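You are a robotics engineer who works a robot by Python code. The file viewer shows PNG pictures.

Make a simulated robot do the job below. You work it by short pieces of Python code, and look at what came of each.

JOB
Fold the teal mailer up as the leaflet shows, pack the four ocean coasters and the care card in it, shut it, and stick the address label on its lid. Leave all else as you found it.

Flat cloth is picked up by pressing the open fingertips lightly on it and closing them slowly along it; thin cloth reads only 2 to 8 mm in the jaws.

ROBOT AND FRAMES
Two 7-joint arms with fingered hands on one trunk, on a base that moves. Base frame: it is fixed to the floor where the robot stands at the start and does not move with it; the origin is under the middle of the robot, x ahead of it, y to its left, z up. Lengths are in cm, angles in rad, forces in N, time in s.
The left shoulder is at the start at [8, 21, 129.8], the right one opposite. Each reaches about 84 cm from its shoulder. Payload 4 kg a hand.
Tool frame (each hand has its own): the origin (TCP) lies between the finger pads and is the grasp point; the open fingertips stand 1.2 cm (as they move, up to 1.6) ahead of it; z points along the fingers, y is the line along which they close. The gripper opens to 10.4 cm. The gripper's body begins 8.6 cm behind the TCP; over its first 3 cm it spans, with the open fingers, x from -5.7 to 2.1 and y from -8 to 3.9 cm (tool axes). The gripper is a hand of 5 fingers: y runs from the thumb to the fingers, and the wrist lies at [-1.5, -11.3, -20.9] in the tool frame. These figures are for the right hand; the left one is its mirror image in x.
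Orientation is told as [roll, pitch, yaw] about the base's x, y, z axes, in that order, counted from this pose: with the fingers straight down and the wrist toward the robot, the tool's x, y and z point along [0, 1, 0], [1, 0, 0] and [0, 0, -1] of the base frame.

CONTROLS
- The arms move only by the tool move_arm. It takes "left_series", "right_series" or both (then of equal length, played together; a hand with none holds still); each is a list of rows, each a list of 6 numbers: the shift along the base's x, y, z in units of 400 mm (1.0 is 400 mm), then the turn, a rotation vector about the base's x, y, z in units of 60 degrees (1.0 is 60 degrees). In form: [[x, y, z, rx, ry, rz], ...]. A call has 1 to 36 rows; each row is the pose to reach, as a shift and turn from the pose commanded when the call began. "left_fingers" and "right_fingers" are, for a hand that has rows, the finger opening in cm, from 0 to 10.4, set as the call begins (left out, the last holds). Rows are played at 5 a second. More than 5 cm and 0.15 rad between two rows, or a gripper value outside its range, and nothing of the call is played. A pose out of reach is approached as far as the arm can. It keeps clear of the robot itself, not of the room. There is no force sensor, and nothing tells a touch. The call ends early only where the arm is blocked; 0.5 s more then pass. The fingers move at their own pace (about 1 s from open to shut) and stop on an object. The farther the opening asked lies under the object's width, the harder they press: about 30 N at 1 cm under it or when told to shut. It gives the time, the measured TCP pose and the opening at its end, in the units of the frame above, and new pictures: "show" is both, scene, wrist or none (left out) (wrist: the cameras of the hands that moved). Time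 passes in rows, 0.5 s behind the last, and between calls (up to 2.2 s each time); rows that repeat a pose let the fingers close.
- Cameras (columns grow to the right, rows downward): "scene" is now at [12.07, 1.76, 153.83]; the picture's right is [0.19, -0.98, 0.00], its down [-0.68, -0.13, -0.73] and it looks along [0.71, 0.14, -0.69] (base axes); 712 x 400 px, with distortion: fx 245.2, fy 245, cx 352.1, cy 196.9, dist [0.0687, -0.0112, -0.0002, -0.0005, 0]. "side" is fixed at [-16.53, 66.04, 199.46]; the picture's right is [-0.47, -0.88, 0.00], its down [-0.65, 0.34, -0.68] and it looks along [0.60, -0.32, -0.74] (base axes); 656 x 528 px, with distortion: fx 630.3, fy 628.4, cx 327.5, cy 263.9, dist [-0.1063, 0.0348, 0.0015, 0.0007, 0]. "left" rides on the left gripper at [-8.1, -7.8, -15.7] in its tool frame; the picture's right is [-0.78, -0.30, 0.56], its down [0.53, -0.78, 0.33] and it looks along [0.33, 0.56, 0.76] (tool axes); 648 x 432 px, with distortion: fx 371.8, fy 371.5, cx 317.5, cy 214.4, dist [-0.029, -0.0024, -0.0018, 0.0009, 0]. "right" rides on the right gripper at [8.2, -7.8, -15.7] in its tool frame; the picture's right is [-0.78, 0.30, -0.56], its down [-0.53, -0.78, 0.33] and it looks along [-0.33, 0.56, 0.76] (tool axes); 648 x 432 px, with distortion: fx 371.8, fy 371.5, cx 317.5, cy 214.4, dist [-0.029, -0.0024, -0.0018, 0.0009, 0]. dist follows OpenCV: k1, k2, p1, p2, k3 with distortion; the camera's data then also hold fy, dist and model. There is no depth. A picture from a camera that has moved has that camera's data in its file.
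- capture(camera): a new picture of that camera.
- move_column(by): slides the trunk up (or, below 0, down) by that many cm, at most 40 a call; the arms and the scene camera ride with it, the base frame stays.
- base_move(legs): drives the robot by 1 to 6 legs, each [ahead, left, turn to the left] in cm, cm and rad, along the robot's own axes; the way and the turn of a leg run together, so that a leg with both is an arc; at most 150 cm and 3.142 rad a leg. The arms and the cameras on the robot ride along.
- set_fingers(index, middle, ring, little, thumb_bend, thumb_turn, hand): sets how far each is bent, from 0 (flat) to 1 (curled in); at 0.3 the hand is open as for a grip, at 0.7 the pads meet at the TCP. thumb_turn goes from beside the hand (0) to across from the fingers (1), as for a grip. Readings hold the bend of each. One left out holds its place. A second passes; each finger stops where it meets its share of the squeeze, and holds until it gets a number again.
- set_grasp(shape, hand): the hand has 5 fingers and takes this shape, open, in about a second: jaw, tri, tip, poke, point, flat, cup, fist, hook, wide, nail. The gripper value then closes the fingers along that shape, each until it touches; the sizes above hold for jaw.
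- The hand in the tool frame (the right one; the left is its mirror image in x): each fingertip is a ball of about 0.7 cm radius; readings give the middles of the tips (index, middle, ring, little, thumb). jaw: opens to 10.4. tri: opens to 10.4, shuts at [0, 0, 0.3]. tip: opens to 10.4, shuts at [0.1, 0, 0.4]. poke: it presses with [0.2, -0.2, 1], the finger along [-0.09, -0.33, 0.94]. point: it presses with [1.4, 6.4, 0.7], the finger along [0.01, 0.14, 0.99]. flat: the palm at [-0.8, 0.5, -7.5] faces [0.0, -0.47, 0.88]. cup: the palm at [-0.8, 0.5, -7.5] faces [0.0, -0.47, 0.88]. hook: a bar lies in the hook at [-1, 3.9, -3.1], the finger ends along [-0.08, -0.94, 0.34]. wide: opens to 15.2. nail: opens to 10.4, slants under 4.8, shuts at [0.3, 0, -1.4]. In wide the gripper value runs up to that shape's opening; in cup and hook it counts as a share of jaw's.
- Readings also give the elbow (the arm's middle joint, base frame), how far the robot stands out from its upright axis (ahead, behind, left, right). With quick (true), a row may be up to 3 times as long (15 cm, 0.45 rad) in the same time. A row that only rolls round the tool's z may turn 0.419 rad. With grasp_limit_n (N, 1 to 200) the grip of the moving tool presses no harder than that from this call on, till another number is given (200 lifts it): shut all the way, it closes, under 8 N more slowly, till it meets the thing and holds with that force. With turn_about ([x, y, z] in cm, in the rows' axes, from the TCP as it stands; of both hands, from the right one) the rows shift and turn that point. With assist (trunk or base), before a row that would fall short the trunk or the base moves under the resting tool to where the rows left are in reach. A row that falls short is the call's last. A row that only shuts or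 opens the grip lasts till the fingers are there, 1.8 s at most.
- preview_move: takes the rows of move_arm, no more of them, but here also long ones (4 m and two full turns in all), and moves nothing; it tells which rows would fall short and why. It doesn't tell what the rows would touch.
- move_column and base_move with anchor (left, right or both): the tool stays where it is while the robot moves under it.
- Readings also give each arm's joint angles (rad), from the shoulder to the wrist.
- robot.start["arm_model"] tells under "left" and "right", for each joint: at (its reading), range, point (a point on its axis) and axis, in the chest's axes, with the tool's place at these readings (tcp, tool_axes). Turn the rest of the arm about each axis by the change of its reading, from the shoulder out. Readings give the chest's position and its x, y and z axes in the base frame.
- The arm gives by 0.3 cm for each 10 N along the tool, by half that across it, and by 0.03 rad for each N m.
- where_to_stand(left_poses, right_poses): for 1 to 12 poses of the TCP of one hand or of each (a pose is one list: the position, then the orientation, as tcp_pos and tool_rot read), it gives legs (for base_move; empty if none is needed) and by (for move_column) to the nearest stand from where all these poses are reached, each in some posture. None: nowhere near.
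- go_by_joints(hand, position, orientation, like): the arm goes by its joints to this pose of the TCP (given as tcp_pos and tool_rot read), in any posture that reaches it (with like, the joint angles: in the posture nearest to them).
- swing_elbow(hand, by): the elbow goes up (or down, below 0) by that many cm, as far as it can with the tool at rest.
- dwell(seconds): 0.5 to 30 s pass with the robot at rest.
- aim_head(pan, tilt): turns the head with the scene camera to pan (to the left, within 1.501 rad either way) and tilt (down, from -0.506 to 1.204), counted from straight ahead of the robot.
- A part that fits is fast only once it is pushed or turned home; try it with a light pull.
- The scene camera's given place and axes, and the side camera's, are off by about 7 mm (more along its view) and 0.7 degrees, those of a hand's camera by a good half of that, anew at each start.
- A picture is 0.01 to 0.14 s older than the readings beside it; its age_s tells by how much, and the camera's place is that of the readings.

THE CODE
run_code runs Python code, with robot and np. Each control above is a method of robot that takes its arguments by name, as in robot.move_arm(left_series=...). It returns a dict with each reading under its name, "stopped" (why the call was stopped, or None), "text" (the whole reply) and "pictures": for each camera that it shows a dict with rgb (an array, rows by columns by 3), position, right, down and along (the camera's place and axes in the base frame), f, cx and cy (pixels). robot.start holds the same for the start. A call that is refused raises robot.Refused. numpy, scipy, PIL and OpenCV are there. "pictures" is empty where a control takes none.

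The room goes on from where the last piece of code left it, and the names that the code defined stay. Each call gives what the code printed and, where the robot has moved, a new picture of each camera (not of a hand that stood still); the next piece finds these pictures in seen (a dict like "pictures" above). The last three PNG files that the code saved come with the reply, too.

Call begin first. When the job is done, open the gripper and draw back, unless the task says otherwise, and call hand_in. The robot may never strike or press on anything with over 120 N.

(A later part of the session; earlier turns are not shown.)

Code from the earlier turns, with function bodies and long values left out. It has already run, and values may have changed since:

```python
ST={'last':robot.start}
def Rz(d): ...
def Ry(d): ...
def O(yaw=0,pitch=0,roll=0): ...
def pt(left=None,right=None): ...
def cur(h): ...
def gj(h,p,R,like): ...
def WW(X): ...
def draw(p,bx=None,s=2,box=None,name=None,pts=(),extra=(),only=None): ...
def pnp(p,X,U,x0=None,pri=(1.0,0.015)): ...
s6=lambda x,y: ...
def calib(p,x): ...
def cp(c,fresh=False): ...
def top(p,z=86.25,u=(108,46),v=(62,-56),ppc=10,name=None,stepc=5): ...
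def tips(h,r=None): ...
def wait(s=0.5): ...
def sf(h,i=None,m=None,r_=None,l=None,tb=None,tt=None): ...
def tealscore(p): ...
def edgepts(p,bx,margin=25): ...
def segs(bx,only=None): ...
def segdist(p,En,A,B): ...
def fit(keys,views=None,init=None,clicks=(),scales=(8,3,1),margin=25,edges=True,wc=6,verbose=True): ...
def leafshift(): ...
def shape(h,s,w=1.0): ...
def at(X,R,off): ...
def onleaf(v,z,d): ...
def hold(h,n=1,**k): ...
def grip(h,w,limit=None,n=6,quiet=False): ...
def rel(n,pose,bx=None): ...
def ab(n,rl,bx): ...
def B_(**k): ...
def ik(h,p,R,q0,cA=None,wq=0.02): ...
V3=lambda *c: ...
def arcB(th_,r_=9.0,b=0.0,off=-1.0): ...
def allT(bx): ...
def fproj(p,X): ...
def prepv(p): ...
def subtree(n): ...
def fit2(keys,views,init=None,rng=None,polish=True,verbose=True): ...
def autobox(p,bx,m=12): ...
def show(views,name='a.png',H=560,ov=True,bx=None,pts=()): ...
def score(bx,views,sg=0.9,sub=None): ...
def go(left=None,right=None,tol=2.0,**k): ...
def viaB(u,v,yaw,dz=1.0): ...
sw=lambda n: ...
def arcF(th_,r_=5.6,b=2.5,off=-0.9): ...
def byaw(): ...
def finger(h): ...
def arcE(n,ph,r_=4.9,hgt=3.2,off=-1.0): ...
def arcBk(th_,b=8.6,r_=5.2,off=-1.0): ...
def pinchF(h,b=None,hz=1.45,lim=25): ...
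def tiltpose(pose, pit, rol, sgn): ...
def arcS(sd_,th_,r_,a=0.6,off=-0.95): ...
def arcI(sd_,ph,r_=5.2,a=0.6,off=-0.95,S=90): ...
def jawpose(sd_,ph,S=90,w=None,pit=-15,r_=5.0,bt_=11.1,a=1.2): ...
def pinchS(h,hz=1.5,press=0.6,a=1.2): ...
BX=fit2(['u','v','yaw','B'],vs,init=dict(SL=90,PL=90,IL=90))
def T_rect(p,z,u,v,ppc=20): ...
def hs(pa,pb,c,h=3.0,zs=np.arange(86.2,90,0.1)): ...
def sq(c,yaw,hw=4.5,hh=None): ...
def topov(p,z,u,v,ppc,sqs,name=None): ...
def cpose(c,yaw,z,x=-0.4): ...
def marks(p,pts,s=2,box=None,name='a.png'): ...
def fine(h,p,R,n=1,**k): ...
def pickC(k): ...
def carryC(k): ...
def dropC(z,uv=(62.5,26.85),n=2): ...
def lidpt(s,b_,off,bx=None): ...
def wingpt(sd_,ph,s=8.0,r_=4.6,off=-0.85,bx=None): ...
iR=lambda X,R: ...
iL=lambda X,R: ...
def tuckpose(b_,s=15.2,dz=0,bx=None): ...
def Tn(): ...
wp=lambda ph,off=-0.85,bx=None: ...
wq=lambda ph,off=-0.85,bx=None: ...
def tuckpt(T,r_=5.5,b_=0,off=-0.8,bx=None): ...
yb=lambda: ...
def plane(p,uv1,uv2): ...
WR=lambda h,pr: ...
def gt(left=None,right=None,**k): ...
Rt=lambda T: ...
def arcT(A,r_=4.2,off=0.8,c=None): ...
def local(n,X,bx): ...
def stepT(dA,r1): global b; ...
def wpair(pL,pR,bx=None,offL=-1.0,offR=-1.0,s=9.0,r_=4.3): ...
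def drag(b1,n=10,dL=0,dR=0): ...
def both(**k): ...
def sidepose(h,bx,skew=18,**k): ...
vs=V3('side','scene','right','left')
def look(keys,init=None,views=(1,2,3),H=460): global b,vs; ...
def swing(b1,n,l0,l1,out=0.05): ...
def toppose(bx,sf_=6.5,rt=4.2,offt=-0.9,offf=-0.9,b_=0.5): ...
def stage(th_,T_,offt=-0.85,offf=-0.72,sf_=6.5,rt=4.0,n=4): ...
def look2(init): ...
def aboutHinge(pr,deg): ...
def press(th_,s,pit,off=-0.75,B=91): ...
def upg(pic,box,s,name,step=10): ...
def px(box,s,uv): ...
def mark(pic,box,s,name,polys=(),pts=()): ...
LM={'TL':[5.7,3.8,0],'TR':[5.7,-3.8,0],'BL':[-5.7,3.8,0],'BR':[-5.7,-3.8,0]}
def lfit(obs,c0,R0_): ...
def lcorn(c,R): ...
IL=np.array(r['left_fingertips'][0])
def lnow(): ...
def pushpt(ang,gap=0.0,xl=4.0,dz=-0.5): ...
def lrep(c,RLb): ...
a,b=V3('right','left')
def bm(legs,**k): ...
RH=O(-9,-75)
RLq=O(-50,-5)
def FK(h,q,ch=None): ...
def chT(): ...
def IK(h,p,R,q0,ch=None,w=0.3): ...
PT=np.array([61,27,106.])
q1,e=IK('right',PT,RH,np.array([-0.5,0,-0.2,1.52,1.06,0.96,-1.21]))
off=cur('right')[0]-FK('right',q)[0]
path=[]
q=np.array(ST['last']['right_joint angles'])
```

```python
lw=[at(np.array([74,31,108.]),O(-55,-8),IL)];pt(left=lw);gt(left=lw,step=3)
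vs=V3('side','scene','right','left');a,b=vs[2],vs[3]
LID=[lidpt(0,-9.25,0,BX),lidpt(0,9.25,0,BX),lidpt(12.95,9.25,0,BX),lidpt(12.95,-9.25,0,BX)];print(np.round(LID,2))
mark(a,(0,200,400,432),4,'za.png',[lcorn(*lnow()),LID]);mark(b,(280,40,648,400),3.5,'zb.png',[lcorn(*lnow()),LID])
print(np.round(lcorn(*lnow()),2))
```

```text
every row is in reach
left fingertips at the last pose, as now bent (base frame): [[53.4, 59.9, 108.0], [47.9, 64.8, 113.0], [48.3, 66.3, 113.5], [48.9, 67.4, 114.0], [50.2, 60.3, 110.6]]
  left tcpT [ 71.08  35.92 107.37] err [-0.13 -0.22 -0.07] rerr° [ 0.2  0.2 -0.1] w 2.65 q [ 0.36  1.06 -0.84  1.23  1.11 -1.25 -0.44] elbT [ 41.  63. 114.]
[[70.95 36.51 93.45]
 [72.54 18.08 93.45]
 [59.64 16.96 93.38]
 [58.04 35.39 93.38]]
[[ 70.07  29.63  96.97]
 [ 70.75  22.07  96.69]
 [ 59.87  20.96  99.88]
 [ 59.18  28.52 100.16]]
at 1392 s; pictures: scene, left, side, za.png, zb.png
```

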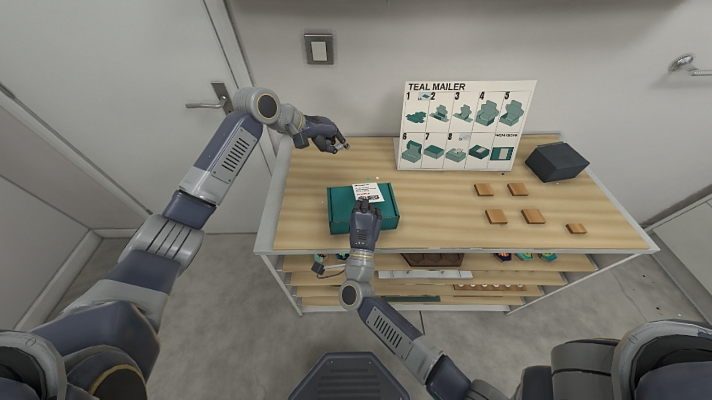

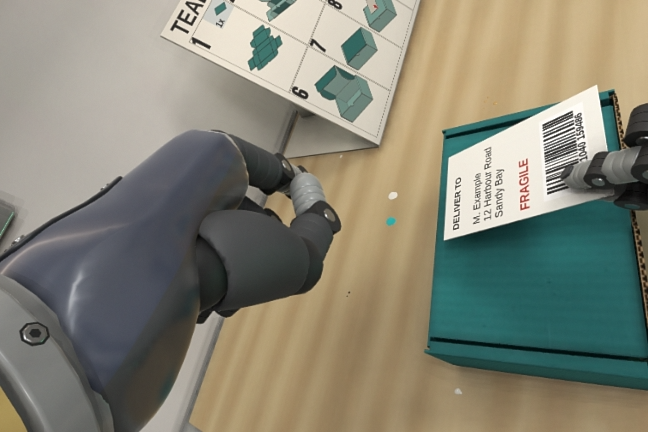

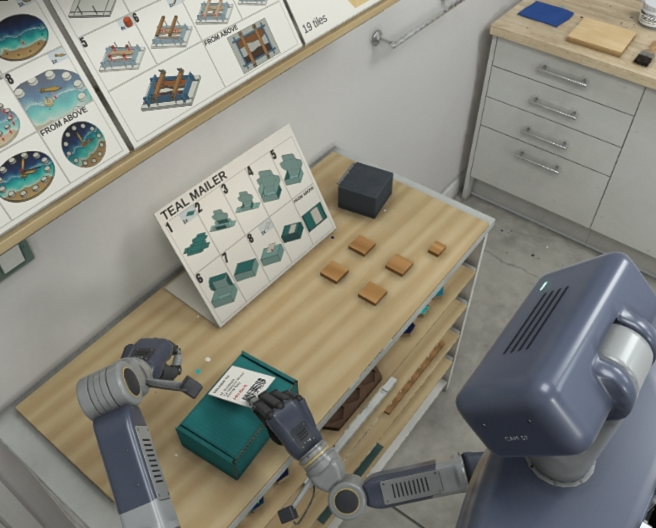

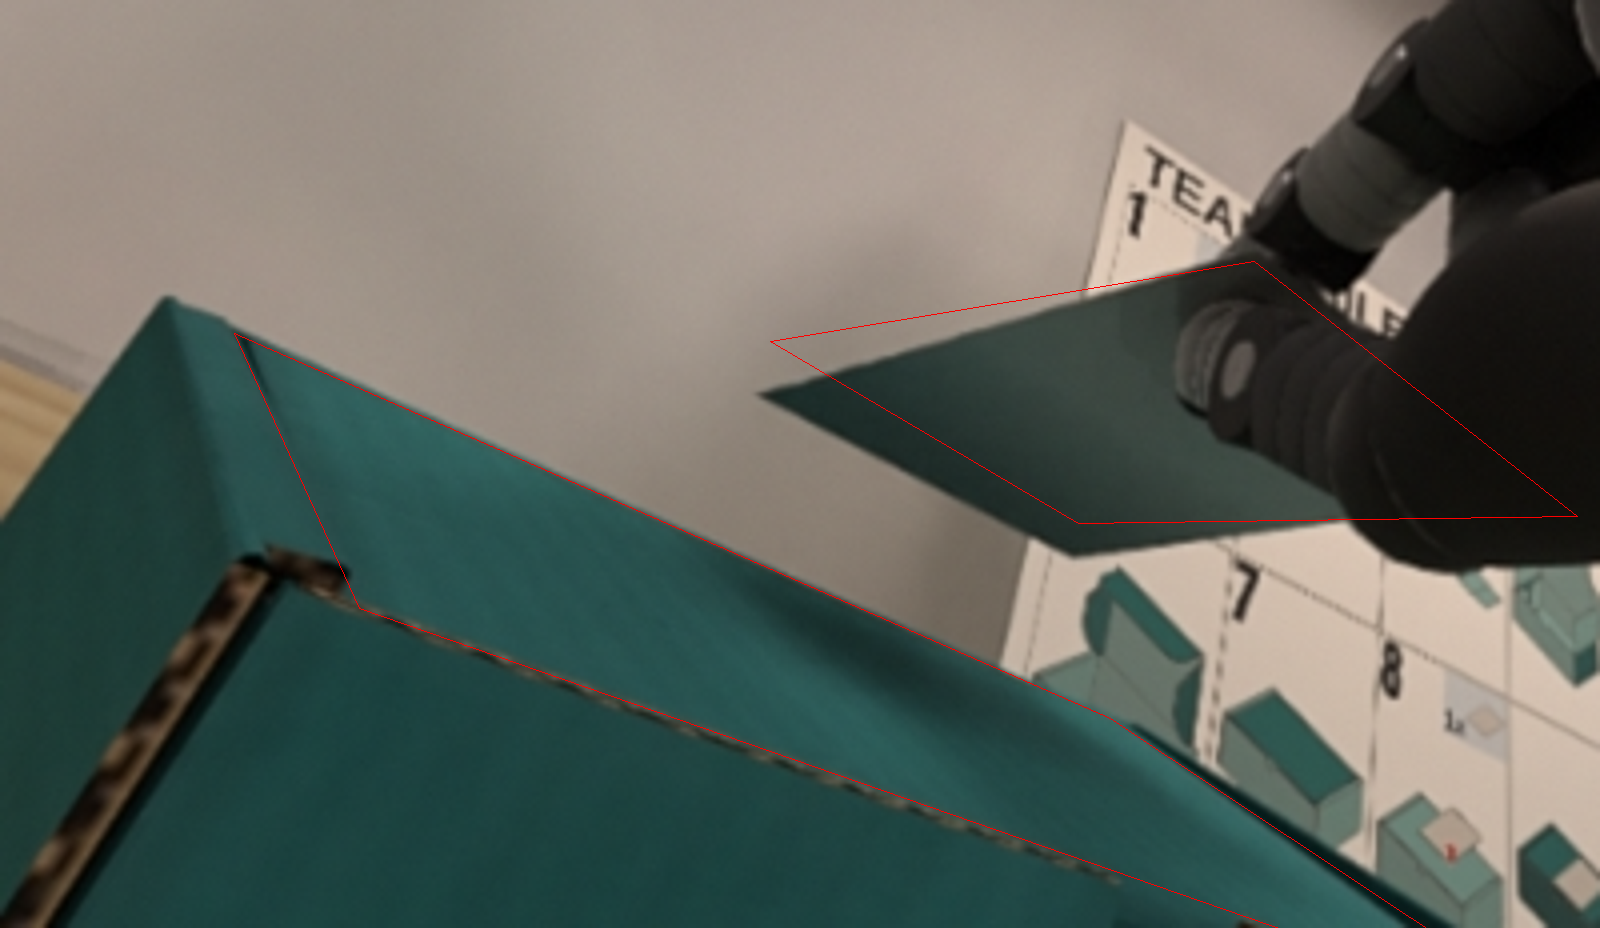

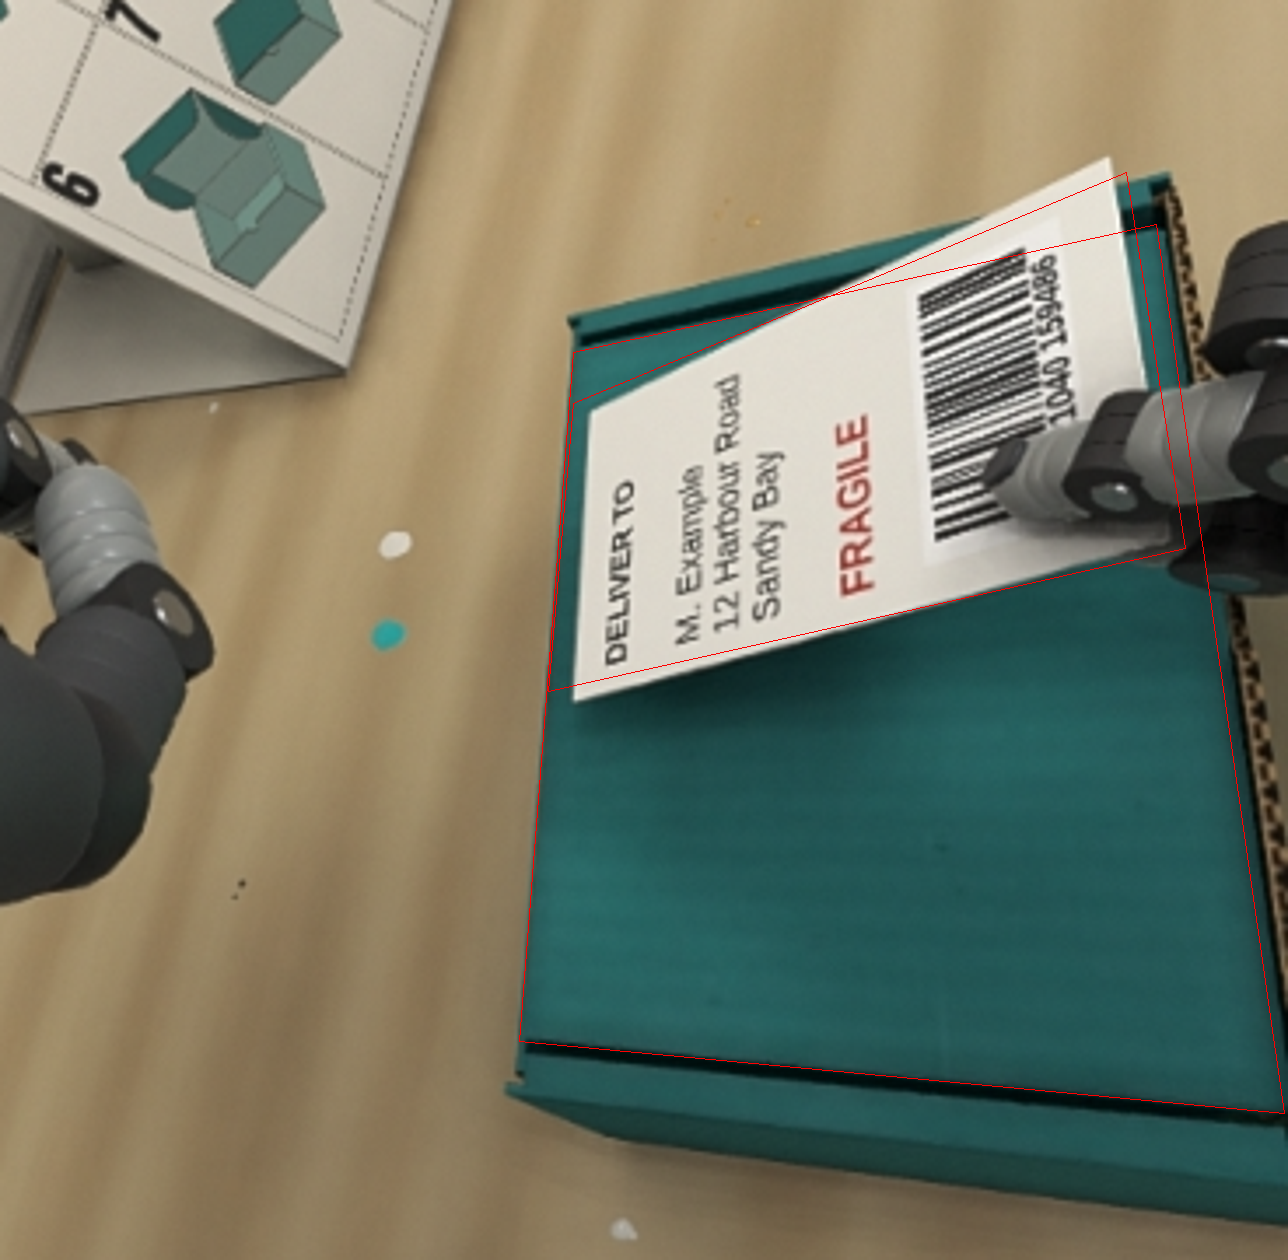

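```python
obs=[(a,k,px((0,200),4,uv)) for k,uv in [('TL',(755,394)),('TR',(1073,556))]]+[(b,k,px((280,40),3.5,uv)) for k,uv in [('TL',(573,701)),('TR',(591,410)),('BR',(1109,156)),('BL',(1170,545))]]
c,RLb=lfit(obs,*lnow());LT=lrep(c,RLb);print(np.round(lcorn(c,RLb),2));print(np.degrees(np.arctan2(-RLb[0,1],RLb[1,1])),np.degrees(np.arcsin(RLb[2,:2])))
ef=Rz(4.96)[:,0];el=Rz(4.96)[:,1];ZL=93.55
LCEN=np.mean(LID,0)-1.95*el;LCEN[2]=ZL;FARM=LCEN+5.7*ef;print(LCEN,FARM)
def holdpose(tilt,h):
    Rl=Rz(4.96)@Ry(tilt);c=FARM+[0,0,h]-Rl@[5.7,0,0];R=Rl@LT[1].T;return c-R@LT[0],R
p,R=holdpose(17,1.0);print(p.round(2),R.round(2),WR('right',(p,R)))
gt(right=[(p,R)],step=0.8,rstep=0.04)
vs=V3('side','scene','right','left');a,b=vs[2],vs[3]
TGT=[LCEN+Rz(4.96)@np.array(LM[k]) for k in('TL','TR','BR','BL')]
mark(a,(0,170,400,402),4,'za.png',[lcorn(*lnow()),TGT]);mark(b,(380,60,648,380),4,'zb.png',[lcorn(*lnow()),TGT])
print(np.round(lcorn(*lnow()),2),tips('right')[[0,4]].round(2))
```

```text
label fit rms 0.025
pinch in label [-4.23  2.36 -0.08] swivel 77.2 normal in tool [0.1  0.99 0.11]
[[ 69.89  29.48  96.08]
 [ 70.58  21.91  96.1 ]
 [ 60.06  20.96 100.38]
 [ 59.37  28.53 100.35]]
5.2265888851586135 [-22.04  -0.2 ]
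[65.46 24.79 93.55] [71.14 25.28 93.55]
[61.1  26.76 97.43] [[ 0.15  0.17  0.97]
 [ 0.99 -0.05 -0.15]
 [ 0.03  0.98 -0.17]] [38.63 28.93 89.89]
  right tcpT [61.22 26.82 97.35] err [ 0.12  0.06 -0.08] rerr° [ 0.1 -0.   0.3] w 0.0 q [-1.09  0.07  0.41  1.1   0.77  1.2  -0.8 ] elbT [ 16.  11. 100.]
[[70.92 29.18 94.47]
 [71.61 21.61 94.46]
 [60.76 20.6  97.79]
 [60.06 28.17 97.8 ]] [[61.72 26.92 97.73]
 [61.45 26.89 96.76]]
at 1393 s; pictures: scene, right, side, za.png, zb.png
```

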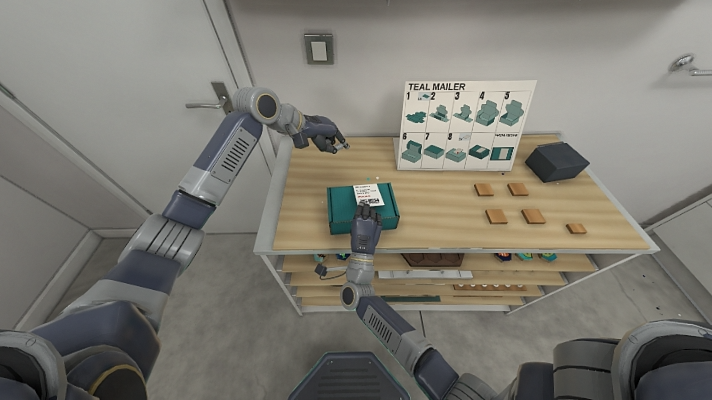

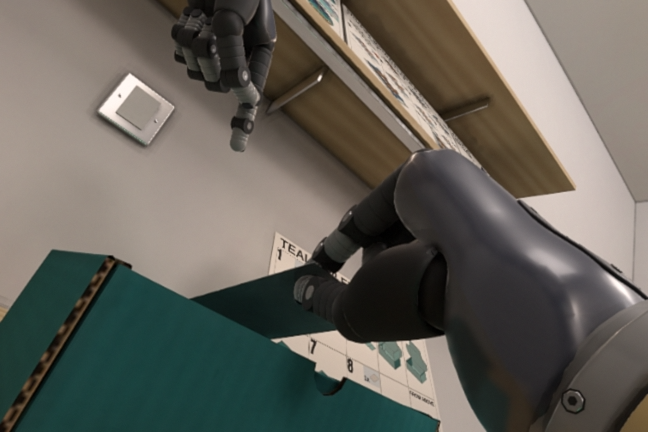

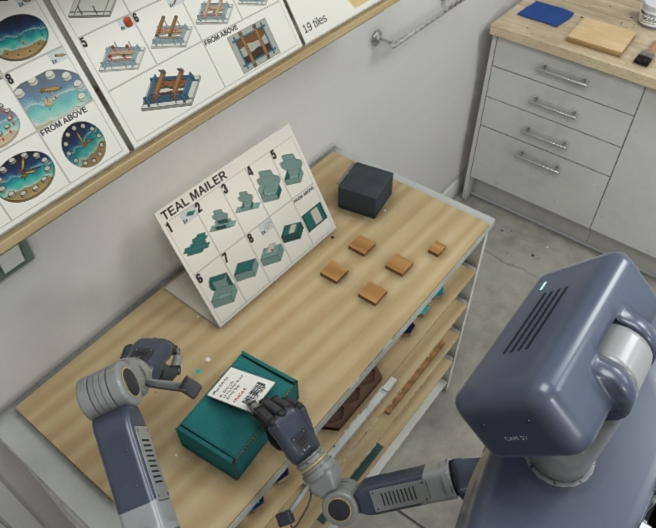

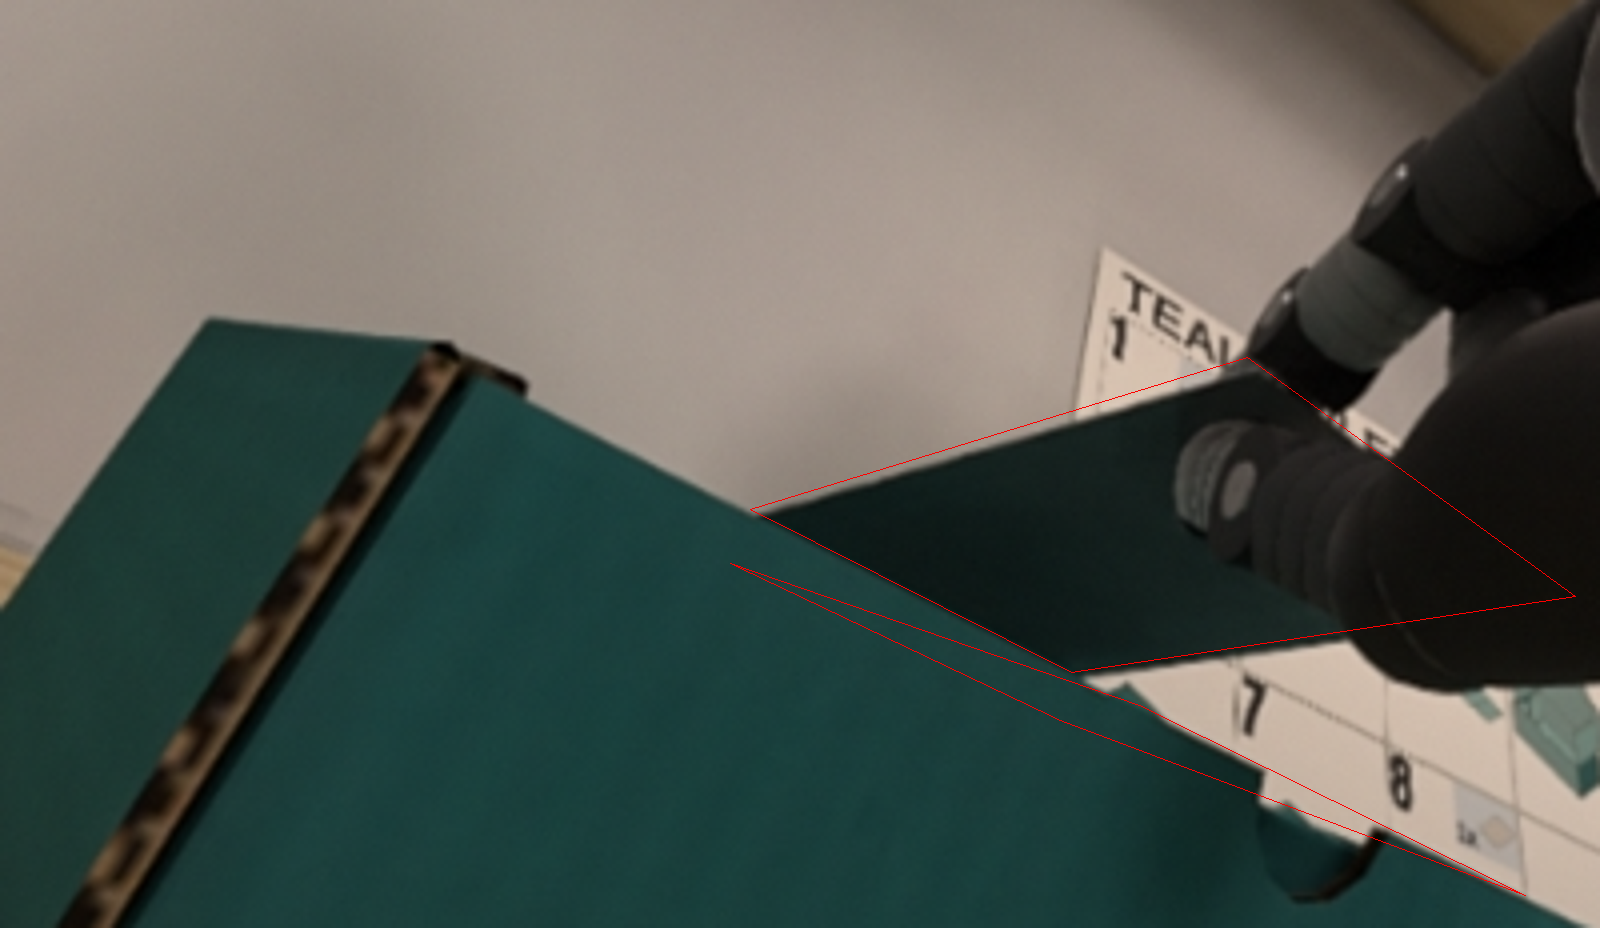

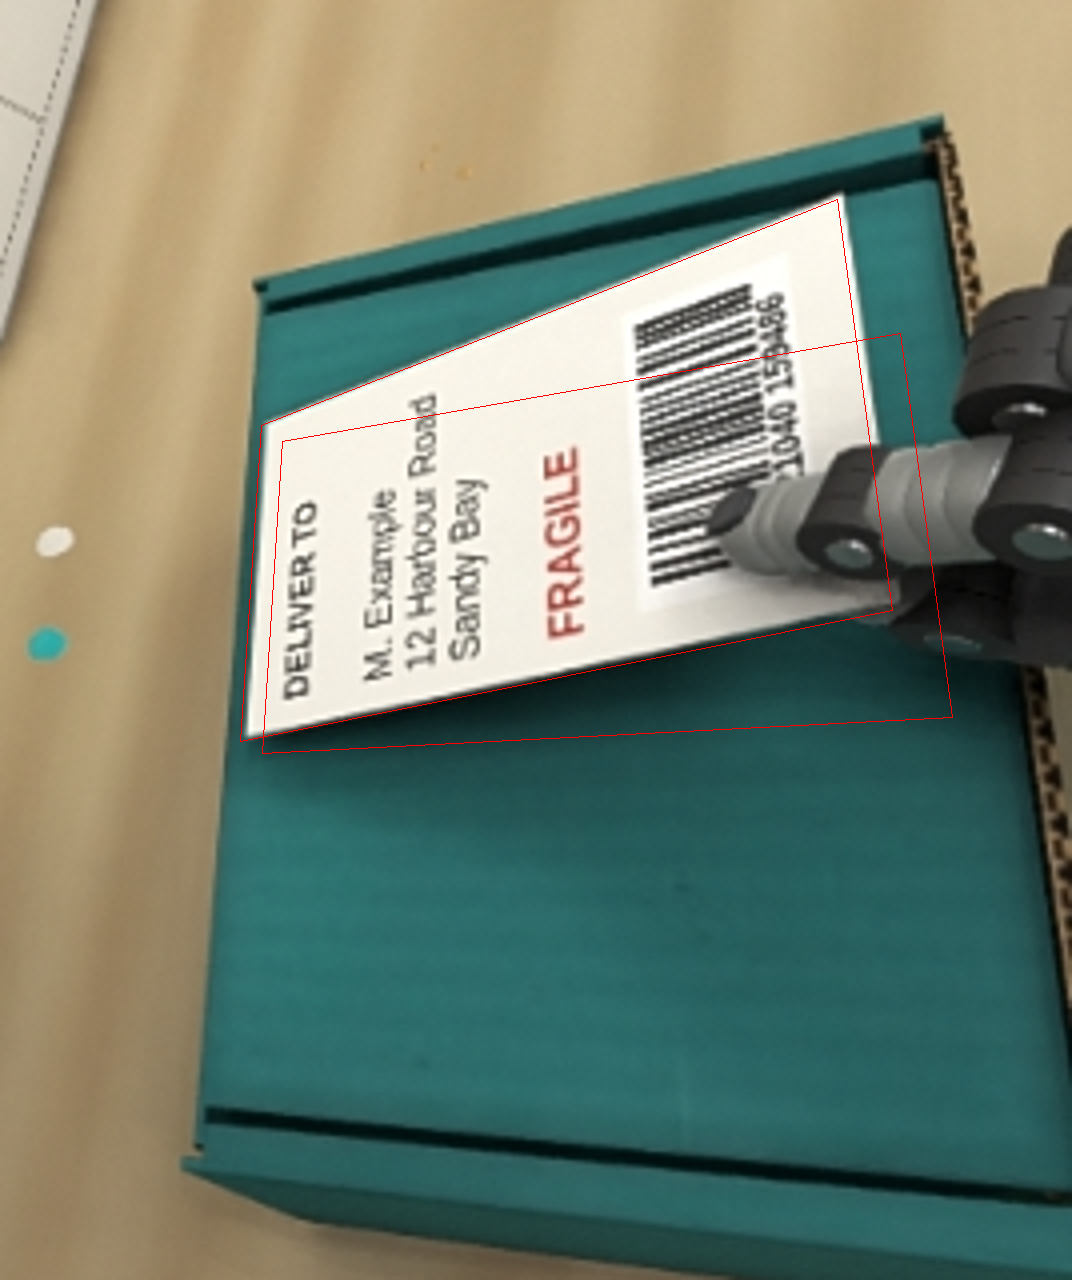

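```python
p,R=cur('right');gt(right=[(p+[-0.1,-0.05,-0.9],R),(p+[-0.2,-0.06,-1.25],R)],step=0.25)
vs=V3('side','scene','right','left');a,b=vs[2],vs[3]
mark(a,(0,170,400,402),4,'za.png',[TGT]);mark(b,(380,60,648,380),4,'zb.png',[TGT])
print(tips('right')[[0,4]].round(2))
```

```text
right tcpT [60.86 26.87 96.11] err [-0.05  0.17 -0.07] rerr° [0.1 0.1 0.2] w 0.0 q [-1.09  0.08  0.41  1.04  0.75  1.23 -0.76] elbT [ 16.  12. 100.]
[[61.36 26.97 96.49]
 [61.09 26.94 95.52]]
at 1395 s; pictures: scene, right, side, za.png, zb.png
```

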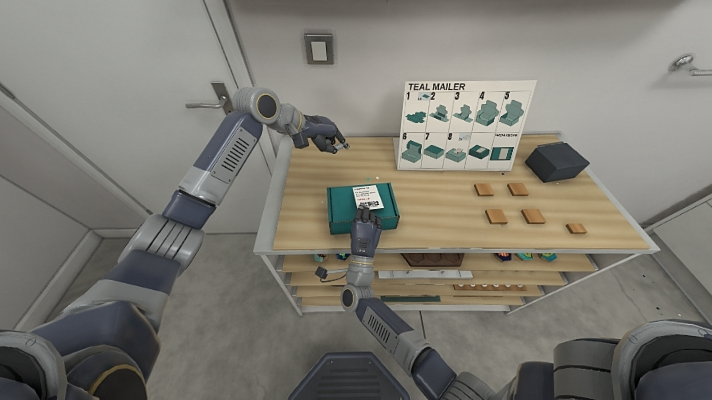

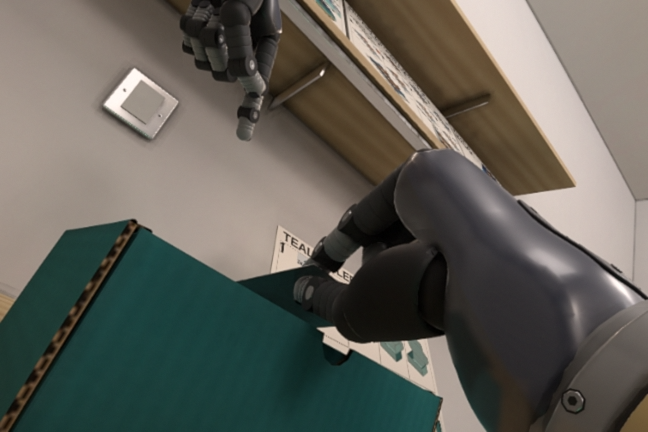

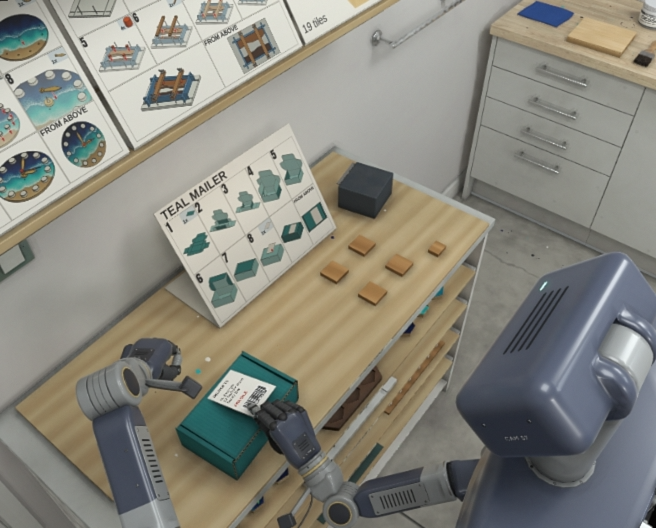

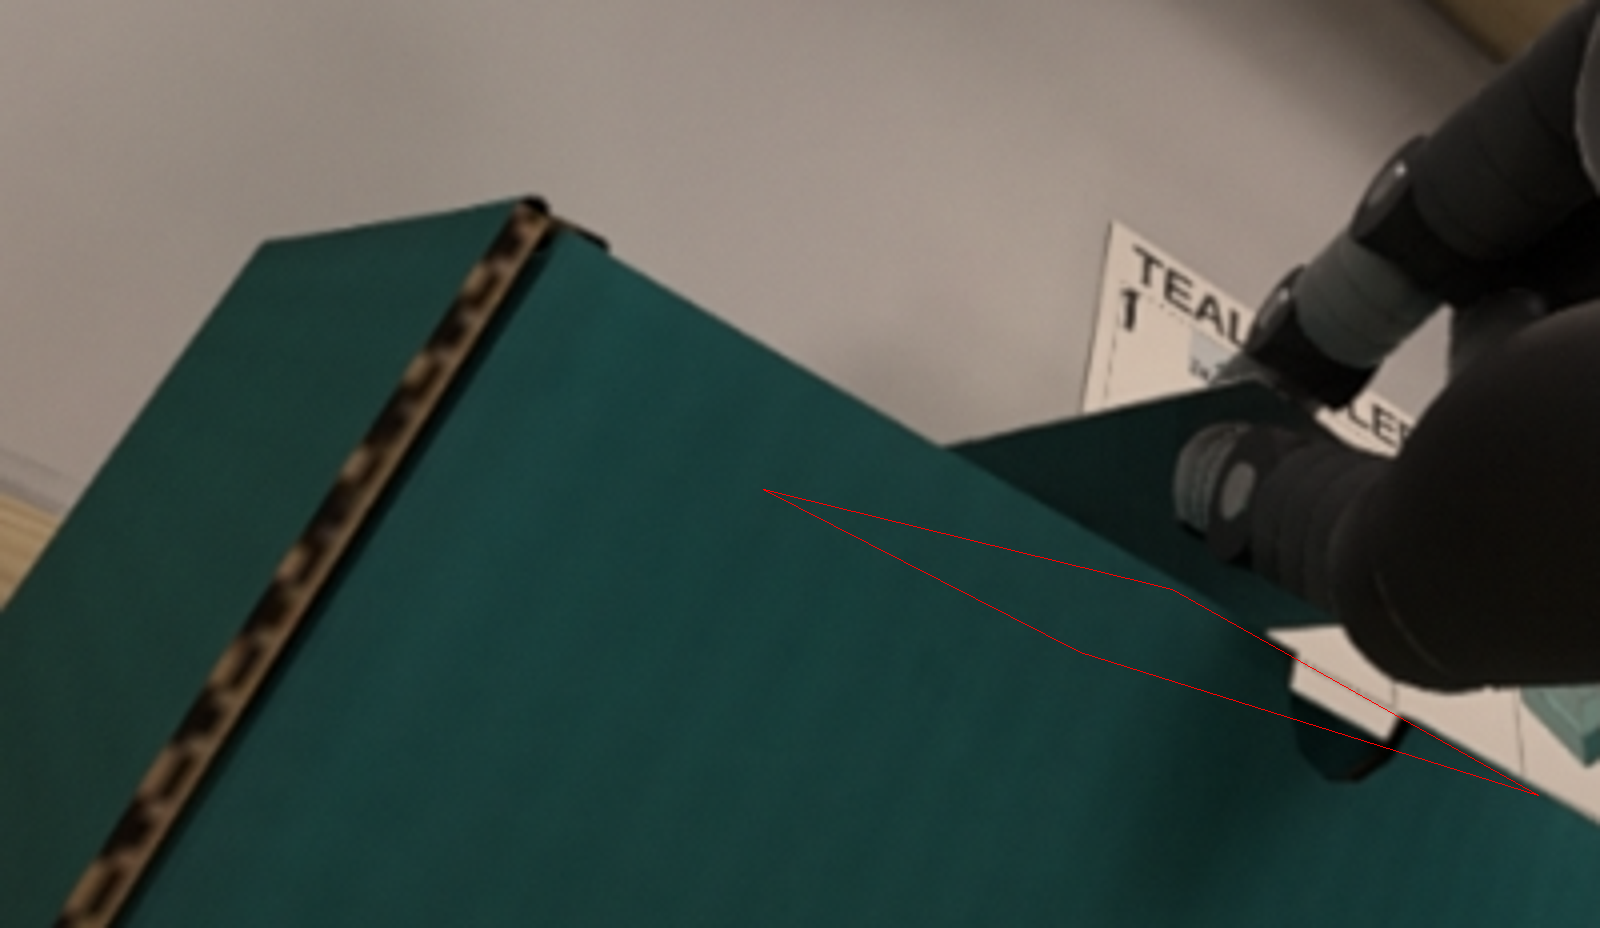

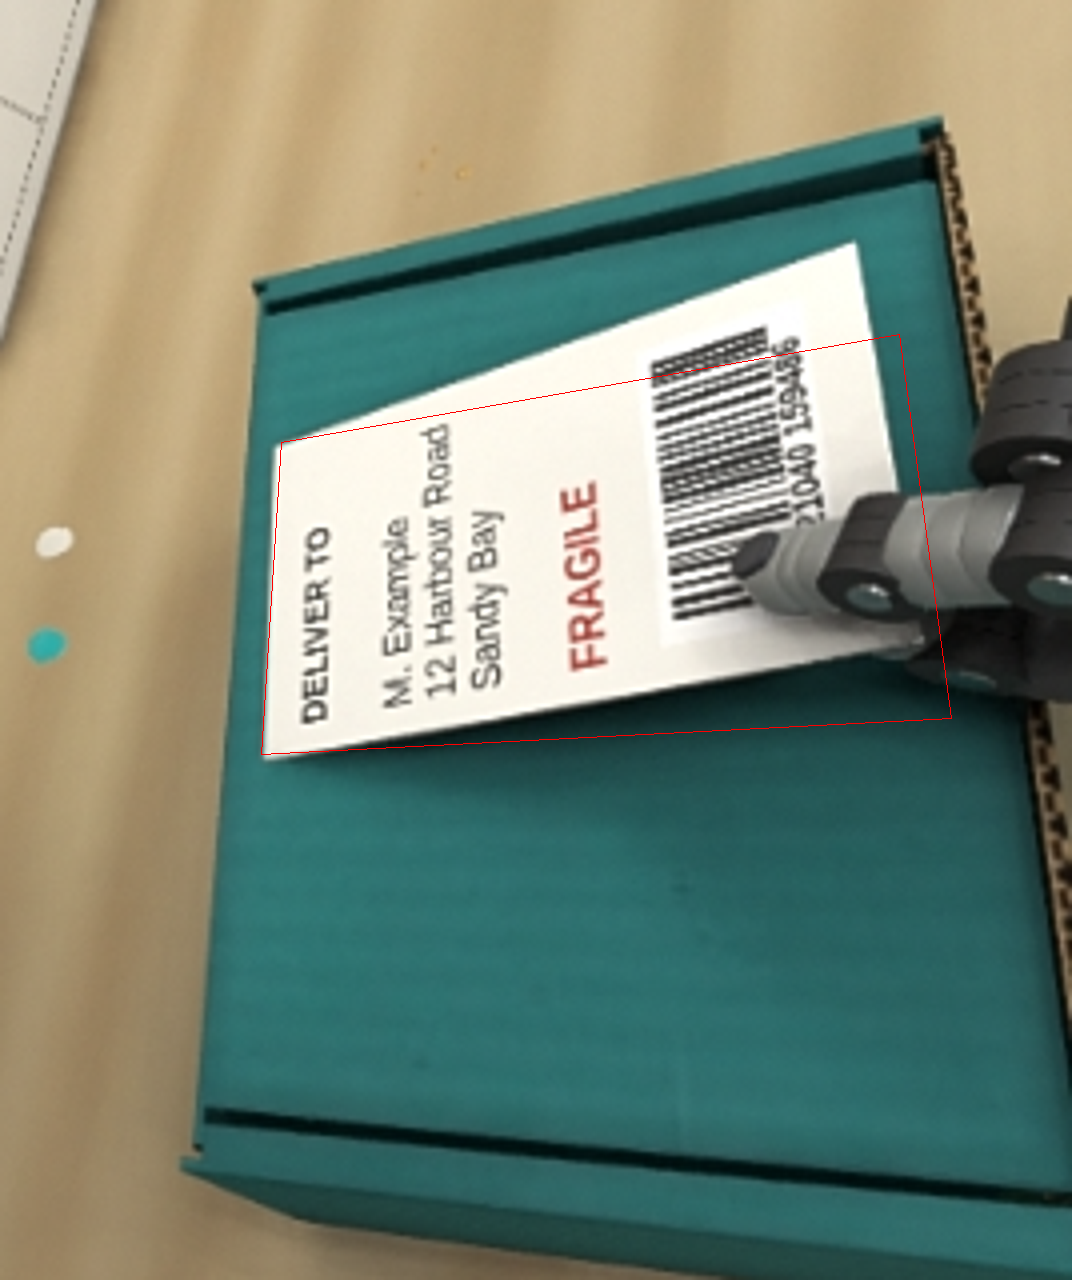

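```python
RLq=O(-55,-12)
XP=FARM-1.0*ef+0.4*el
lw=[at(XP+[0,1,6],RLq,IL),at(XP+[0,0,2.5],RLq,IL)]
pt(left=lw+[at(XP+[0,0,0.4],RLq,IL)]);gt(left=lw,step=2)
fine('left',*at(XP+[0,0,1.6],RLq,IL),step=0.5);print(tips('left')[[0,4]].round(2),XP.round(2))
p,R=cur('left');dz=tips('left')[0][2]-(ZL+0.65)
gt(left=[(p-[0,0,dz],R)],step=0.2);print(tips('left')[[0,4]].round(2),tips('right')[[0,4]].round(2))
vs=V3('side','scene','right','left');a,b=vs[2],vs[3]
mark(b,(200,0,648,330),3,'zb.png',[TGT,LID]);mark(vs[0],(160,330,340,490),6,'zs.png',[])
```

```text
every row is in reach
left fingertips at the last pose, as now bent (base frame): [[52.2, 53.3, 93.9], [46.4, 58.4, 98.5], [46.8, 59.9, 98.9], [47.3, 61.0, 99.4], [48.8, 53.8, 96.3]]
  left tcpT [67.23 30.48 95.16] err [-0.12 -0.2   0.08] rerr° [-0.1 -0.   0. ] w 2.65 q [ 0.35  0.74 -0.94  1.26  0.96 -0.95 -0.5 ] elbT [ 35.  61. 107.]
fine left [67.28 30.7  94.21] want [67.35 30.69 94.18]
[[70.02 25.73 95.25]
 [67.18 27.6  97.49]] [70.11 25.59 93.55]
  left tcpT [67.37 30.58 93.29] err [ 0.11 -0.22  0.2 ] rerr° [-0.5 -0.2  0.1] w 2.78 q [ 0.35  0.71 -0.94  1.23  0.96 -0.9  -0.54] elbT [ 35.  60. 106.]
[[70.24 25.46 94.43]
 [67.26 27.5  96.58]] [[61.36 26.97 96.51]
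 [61.09 26.94 95.54]]
at 1400 s; pictures: scene, left, side, zb.png, zs.png
```

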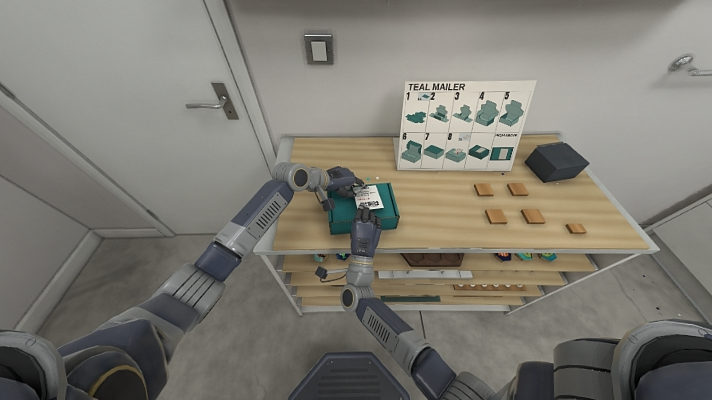

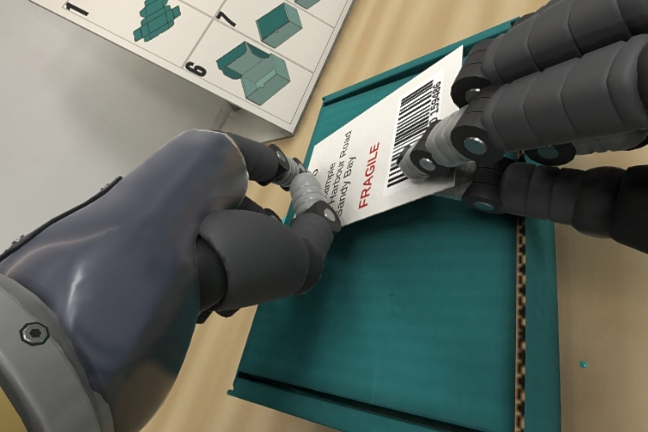

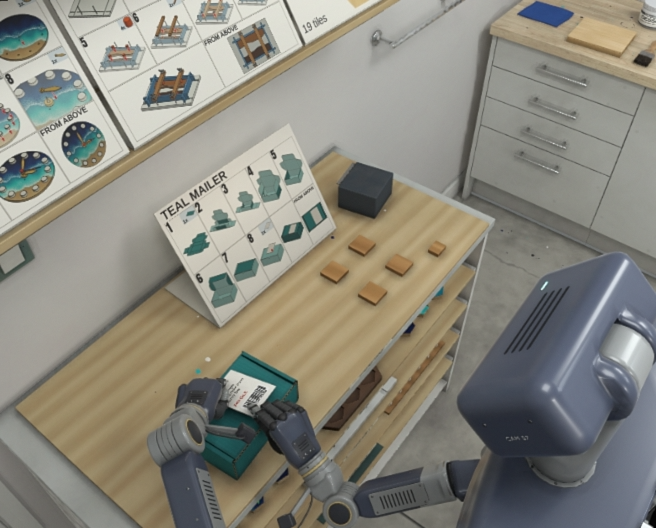

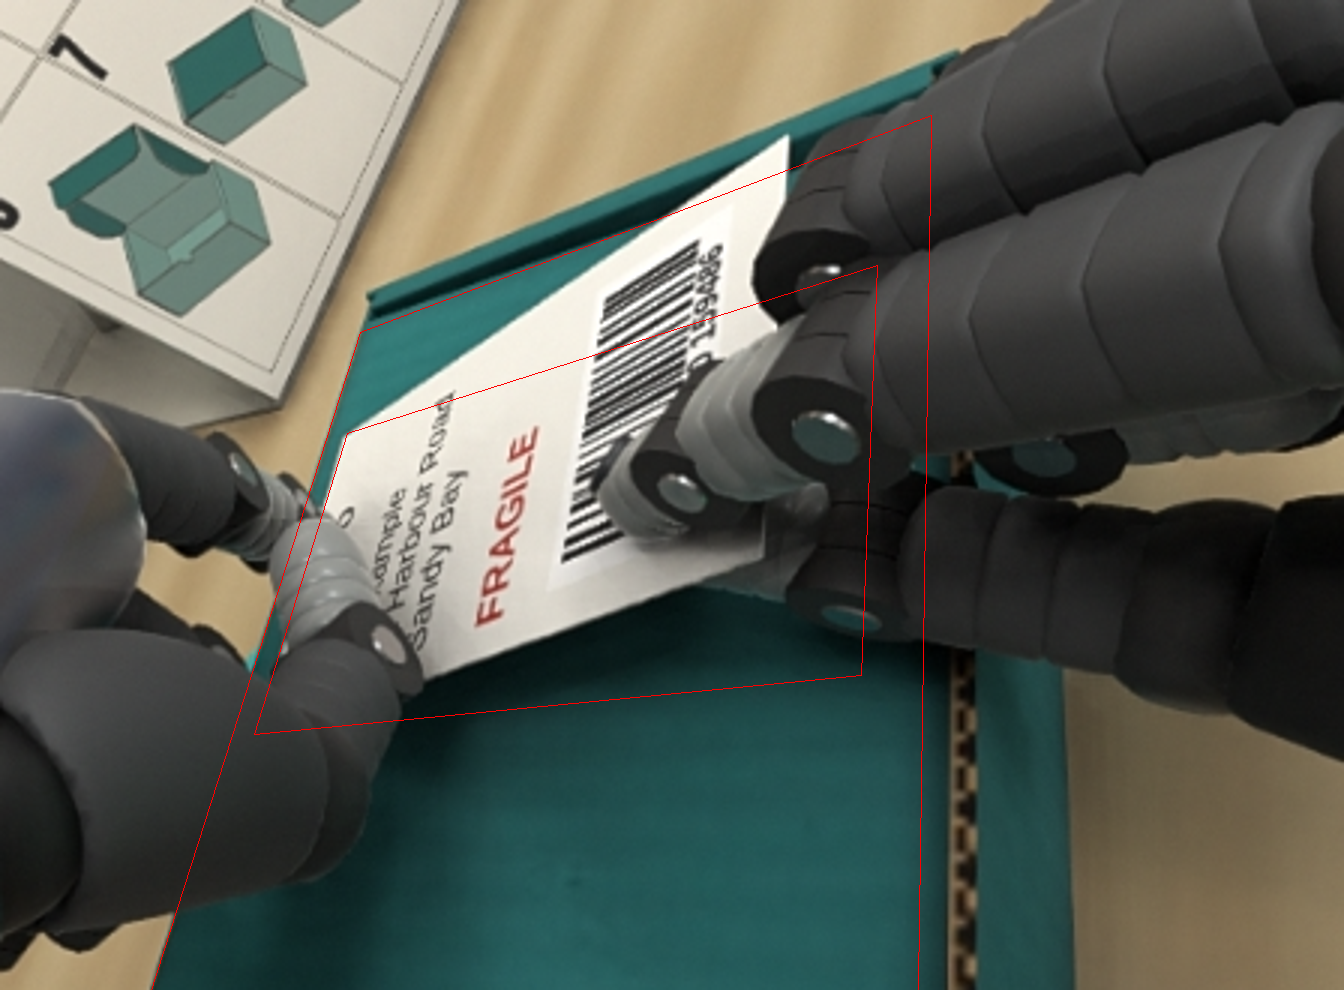

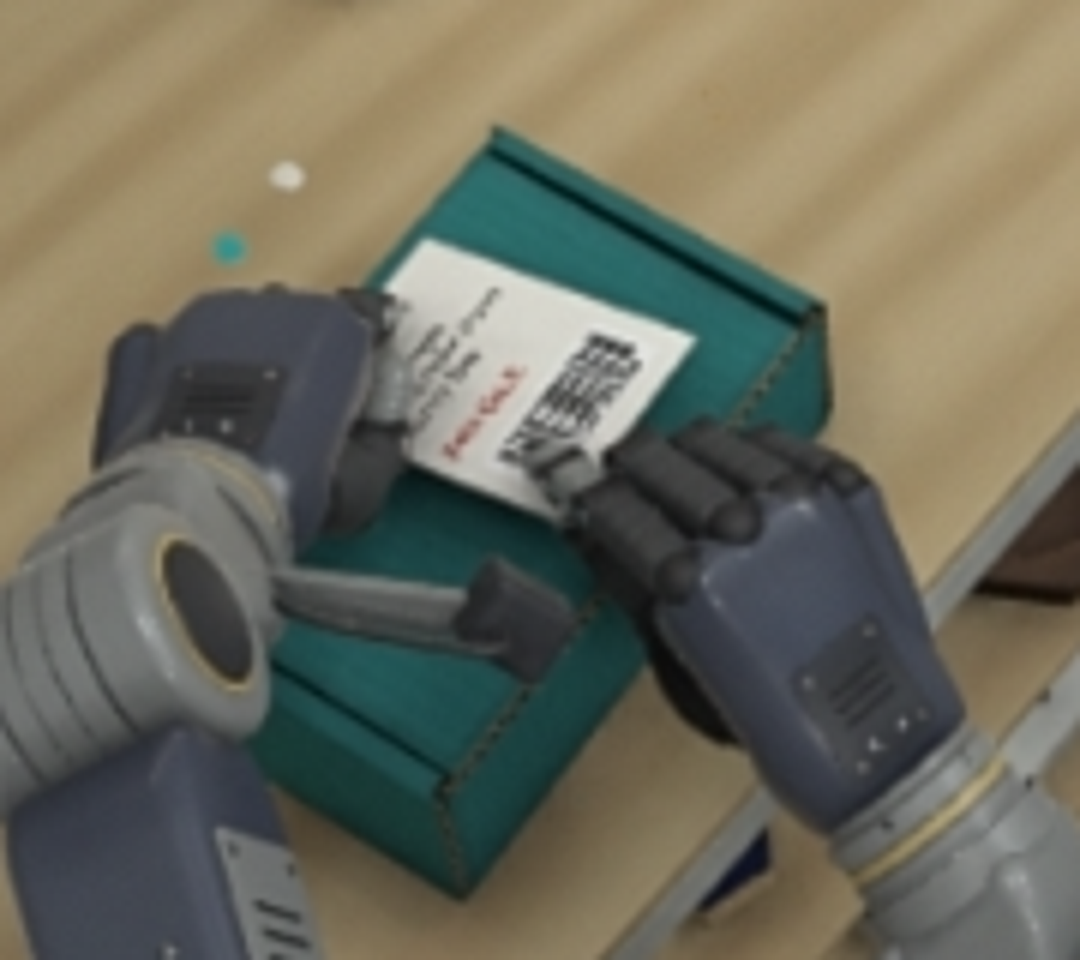

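```python
p,R=cur('left');gt(left=[(p-[0,0,0.2],R)],step=0.1)
p,R=cur('right');gt(right=[(p+[0,0,0.25],R)],quiet=True)
grip('right',0.7,limit=7,n=5);print(tips('right')[[0,4]].round(2),tips('left')[0].round(2))
b=cp('left',True);mark(b,(200,0,648,330),2.5,'z0.png',[TGT,LID])
p,R=cur('right');pl,Rl_=cur('left')
gt(right=[(p-1.5*ef,R),(p-3.0*ef,R),(p-4.2*ef,R)],left=[(pl,Rl_),(pl-[0,0,0.1],Rl_),(pl-[0,0,0.15],Rl_)],step=0.2)
print(tips('right')[[0,4]].round(2),tips('left')[0].round(2))
vs=V3('side','scene','right','left');a,b=vs[2],vs[3]
mark(b,(200,0,648,330),3,'zb.png',[TGT,LID]);mark(vs[0],(160,330,340,490),6,'zs.png',[])
```

```text
left tcpT [67.39 30.49 93.19] err [ 0.13 -0.31  0.3 ] rerr° [-0.8 -0.5  0.3] w 2.69 q [ 0.35  0.71 -0.94  1.23  0.97 -0.9  -0.55] elbT [ 34.  60. 106.]
  right tcpT [60.89 26.93 96.31] err [-0.02  0.23 -0.12] rerr° [0.1 0.1 0.3] w 0.6 q [-1.09  0.08  0.41  1.06  0.75  1.23 -0.77] elbT [ 16.  11. 100.]
[[61.47 26.94 97.11]
 [60.98 27.02 95.37]] [70.25 25.36 94.44]
  left tcpT [67.23 30.78 92.79] err [-0.03 -0.01  0.05] rerr° [-0.5 -0.1  0.2] w 2.81 q [ 0.35  0.7  -0.94  1.23  0.97 -0.9  -0.55] elbT [ 34.  60. 107.]
  right tcpT [56.64 26.42 96.39] err [-0.08  0.08 -0.04] rerr° [0.1 0.1 0.3] w 0.69 q [-1.17 -0.04  0.33  1.16  0.89  1.32 -0.86] elbT [ 15.   8. 100.]
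[[57.18 26.47 97.38]
 [56.68 26.46 95.19]] [70.09 25.36 93.95]
at 1408 s; pictures: scene, right, left, side, z0.png, zb.png, zs.png
```

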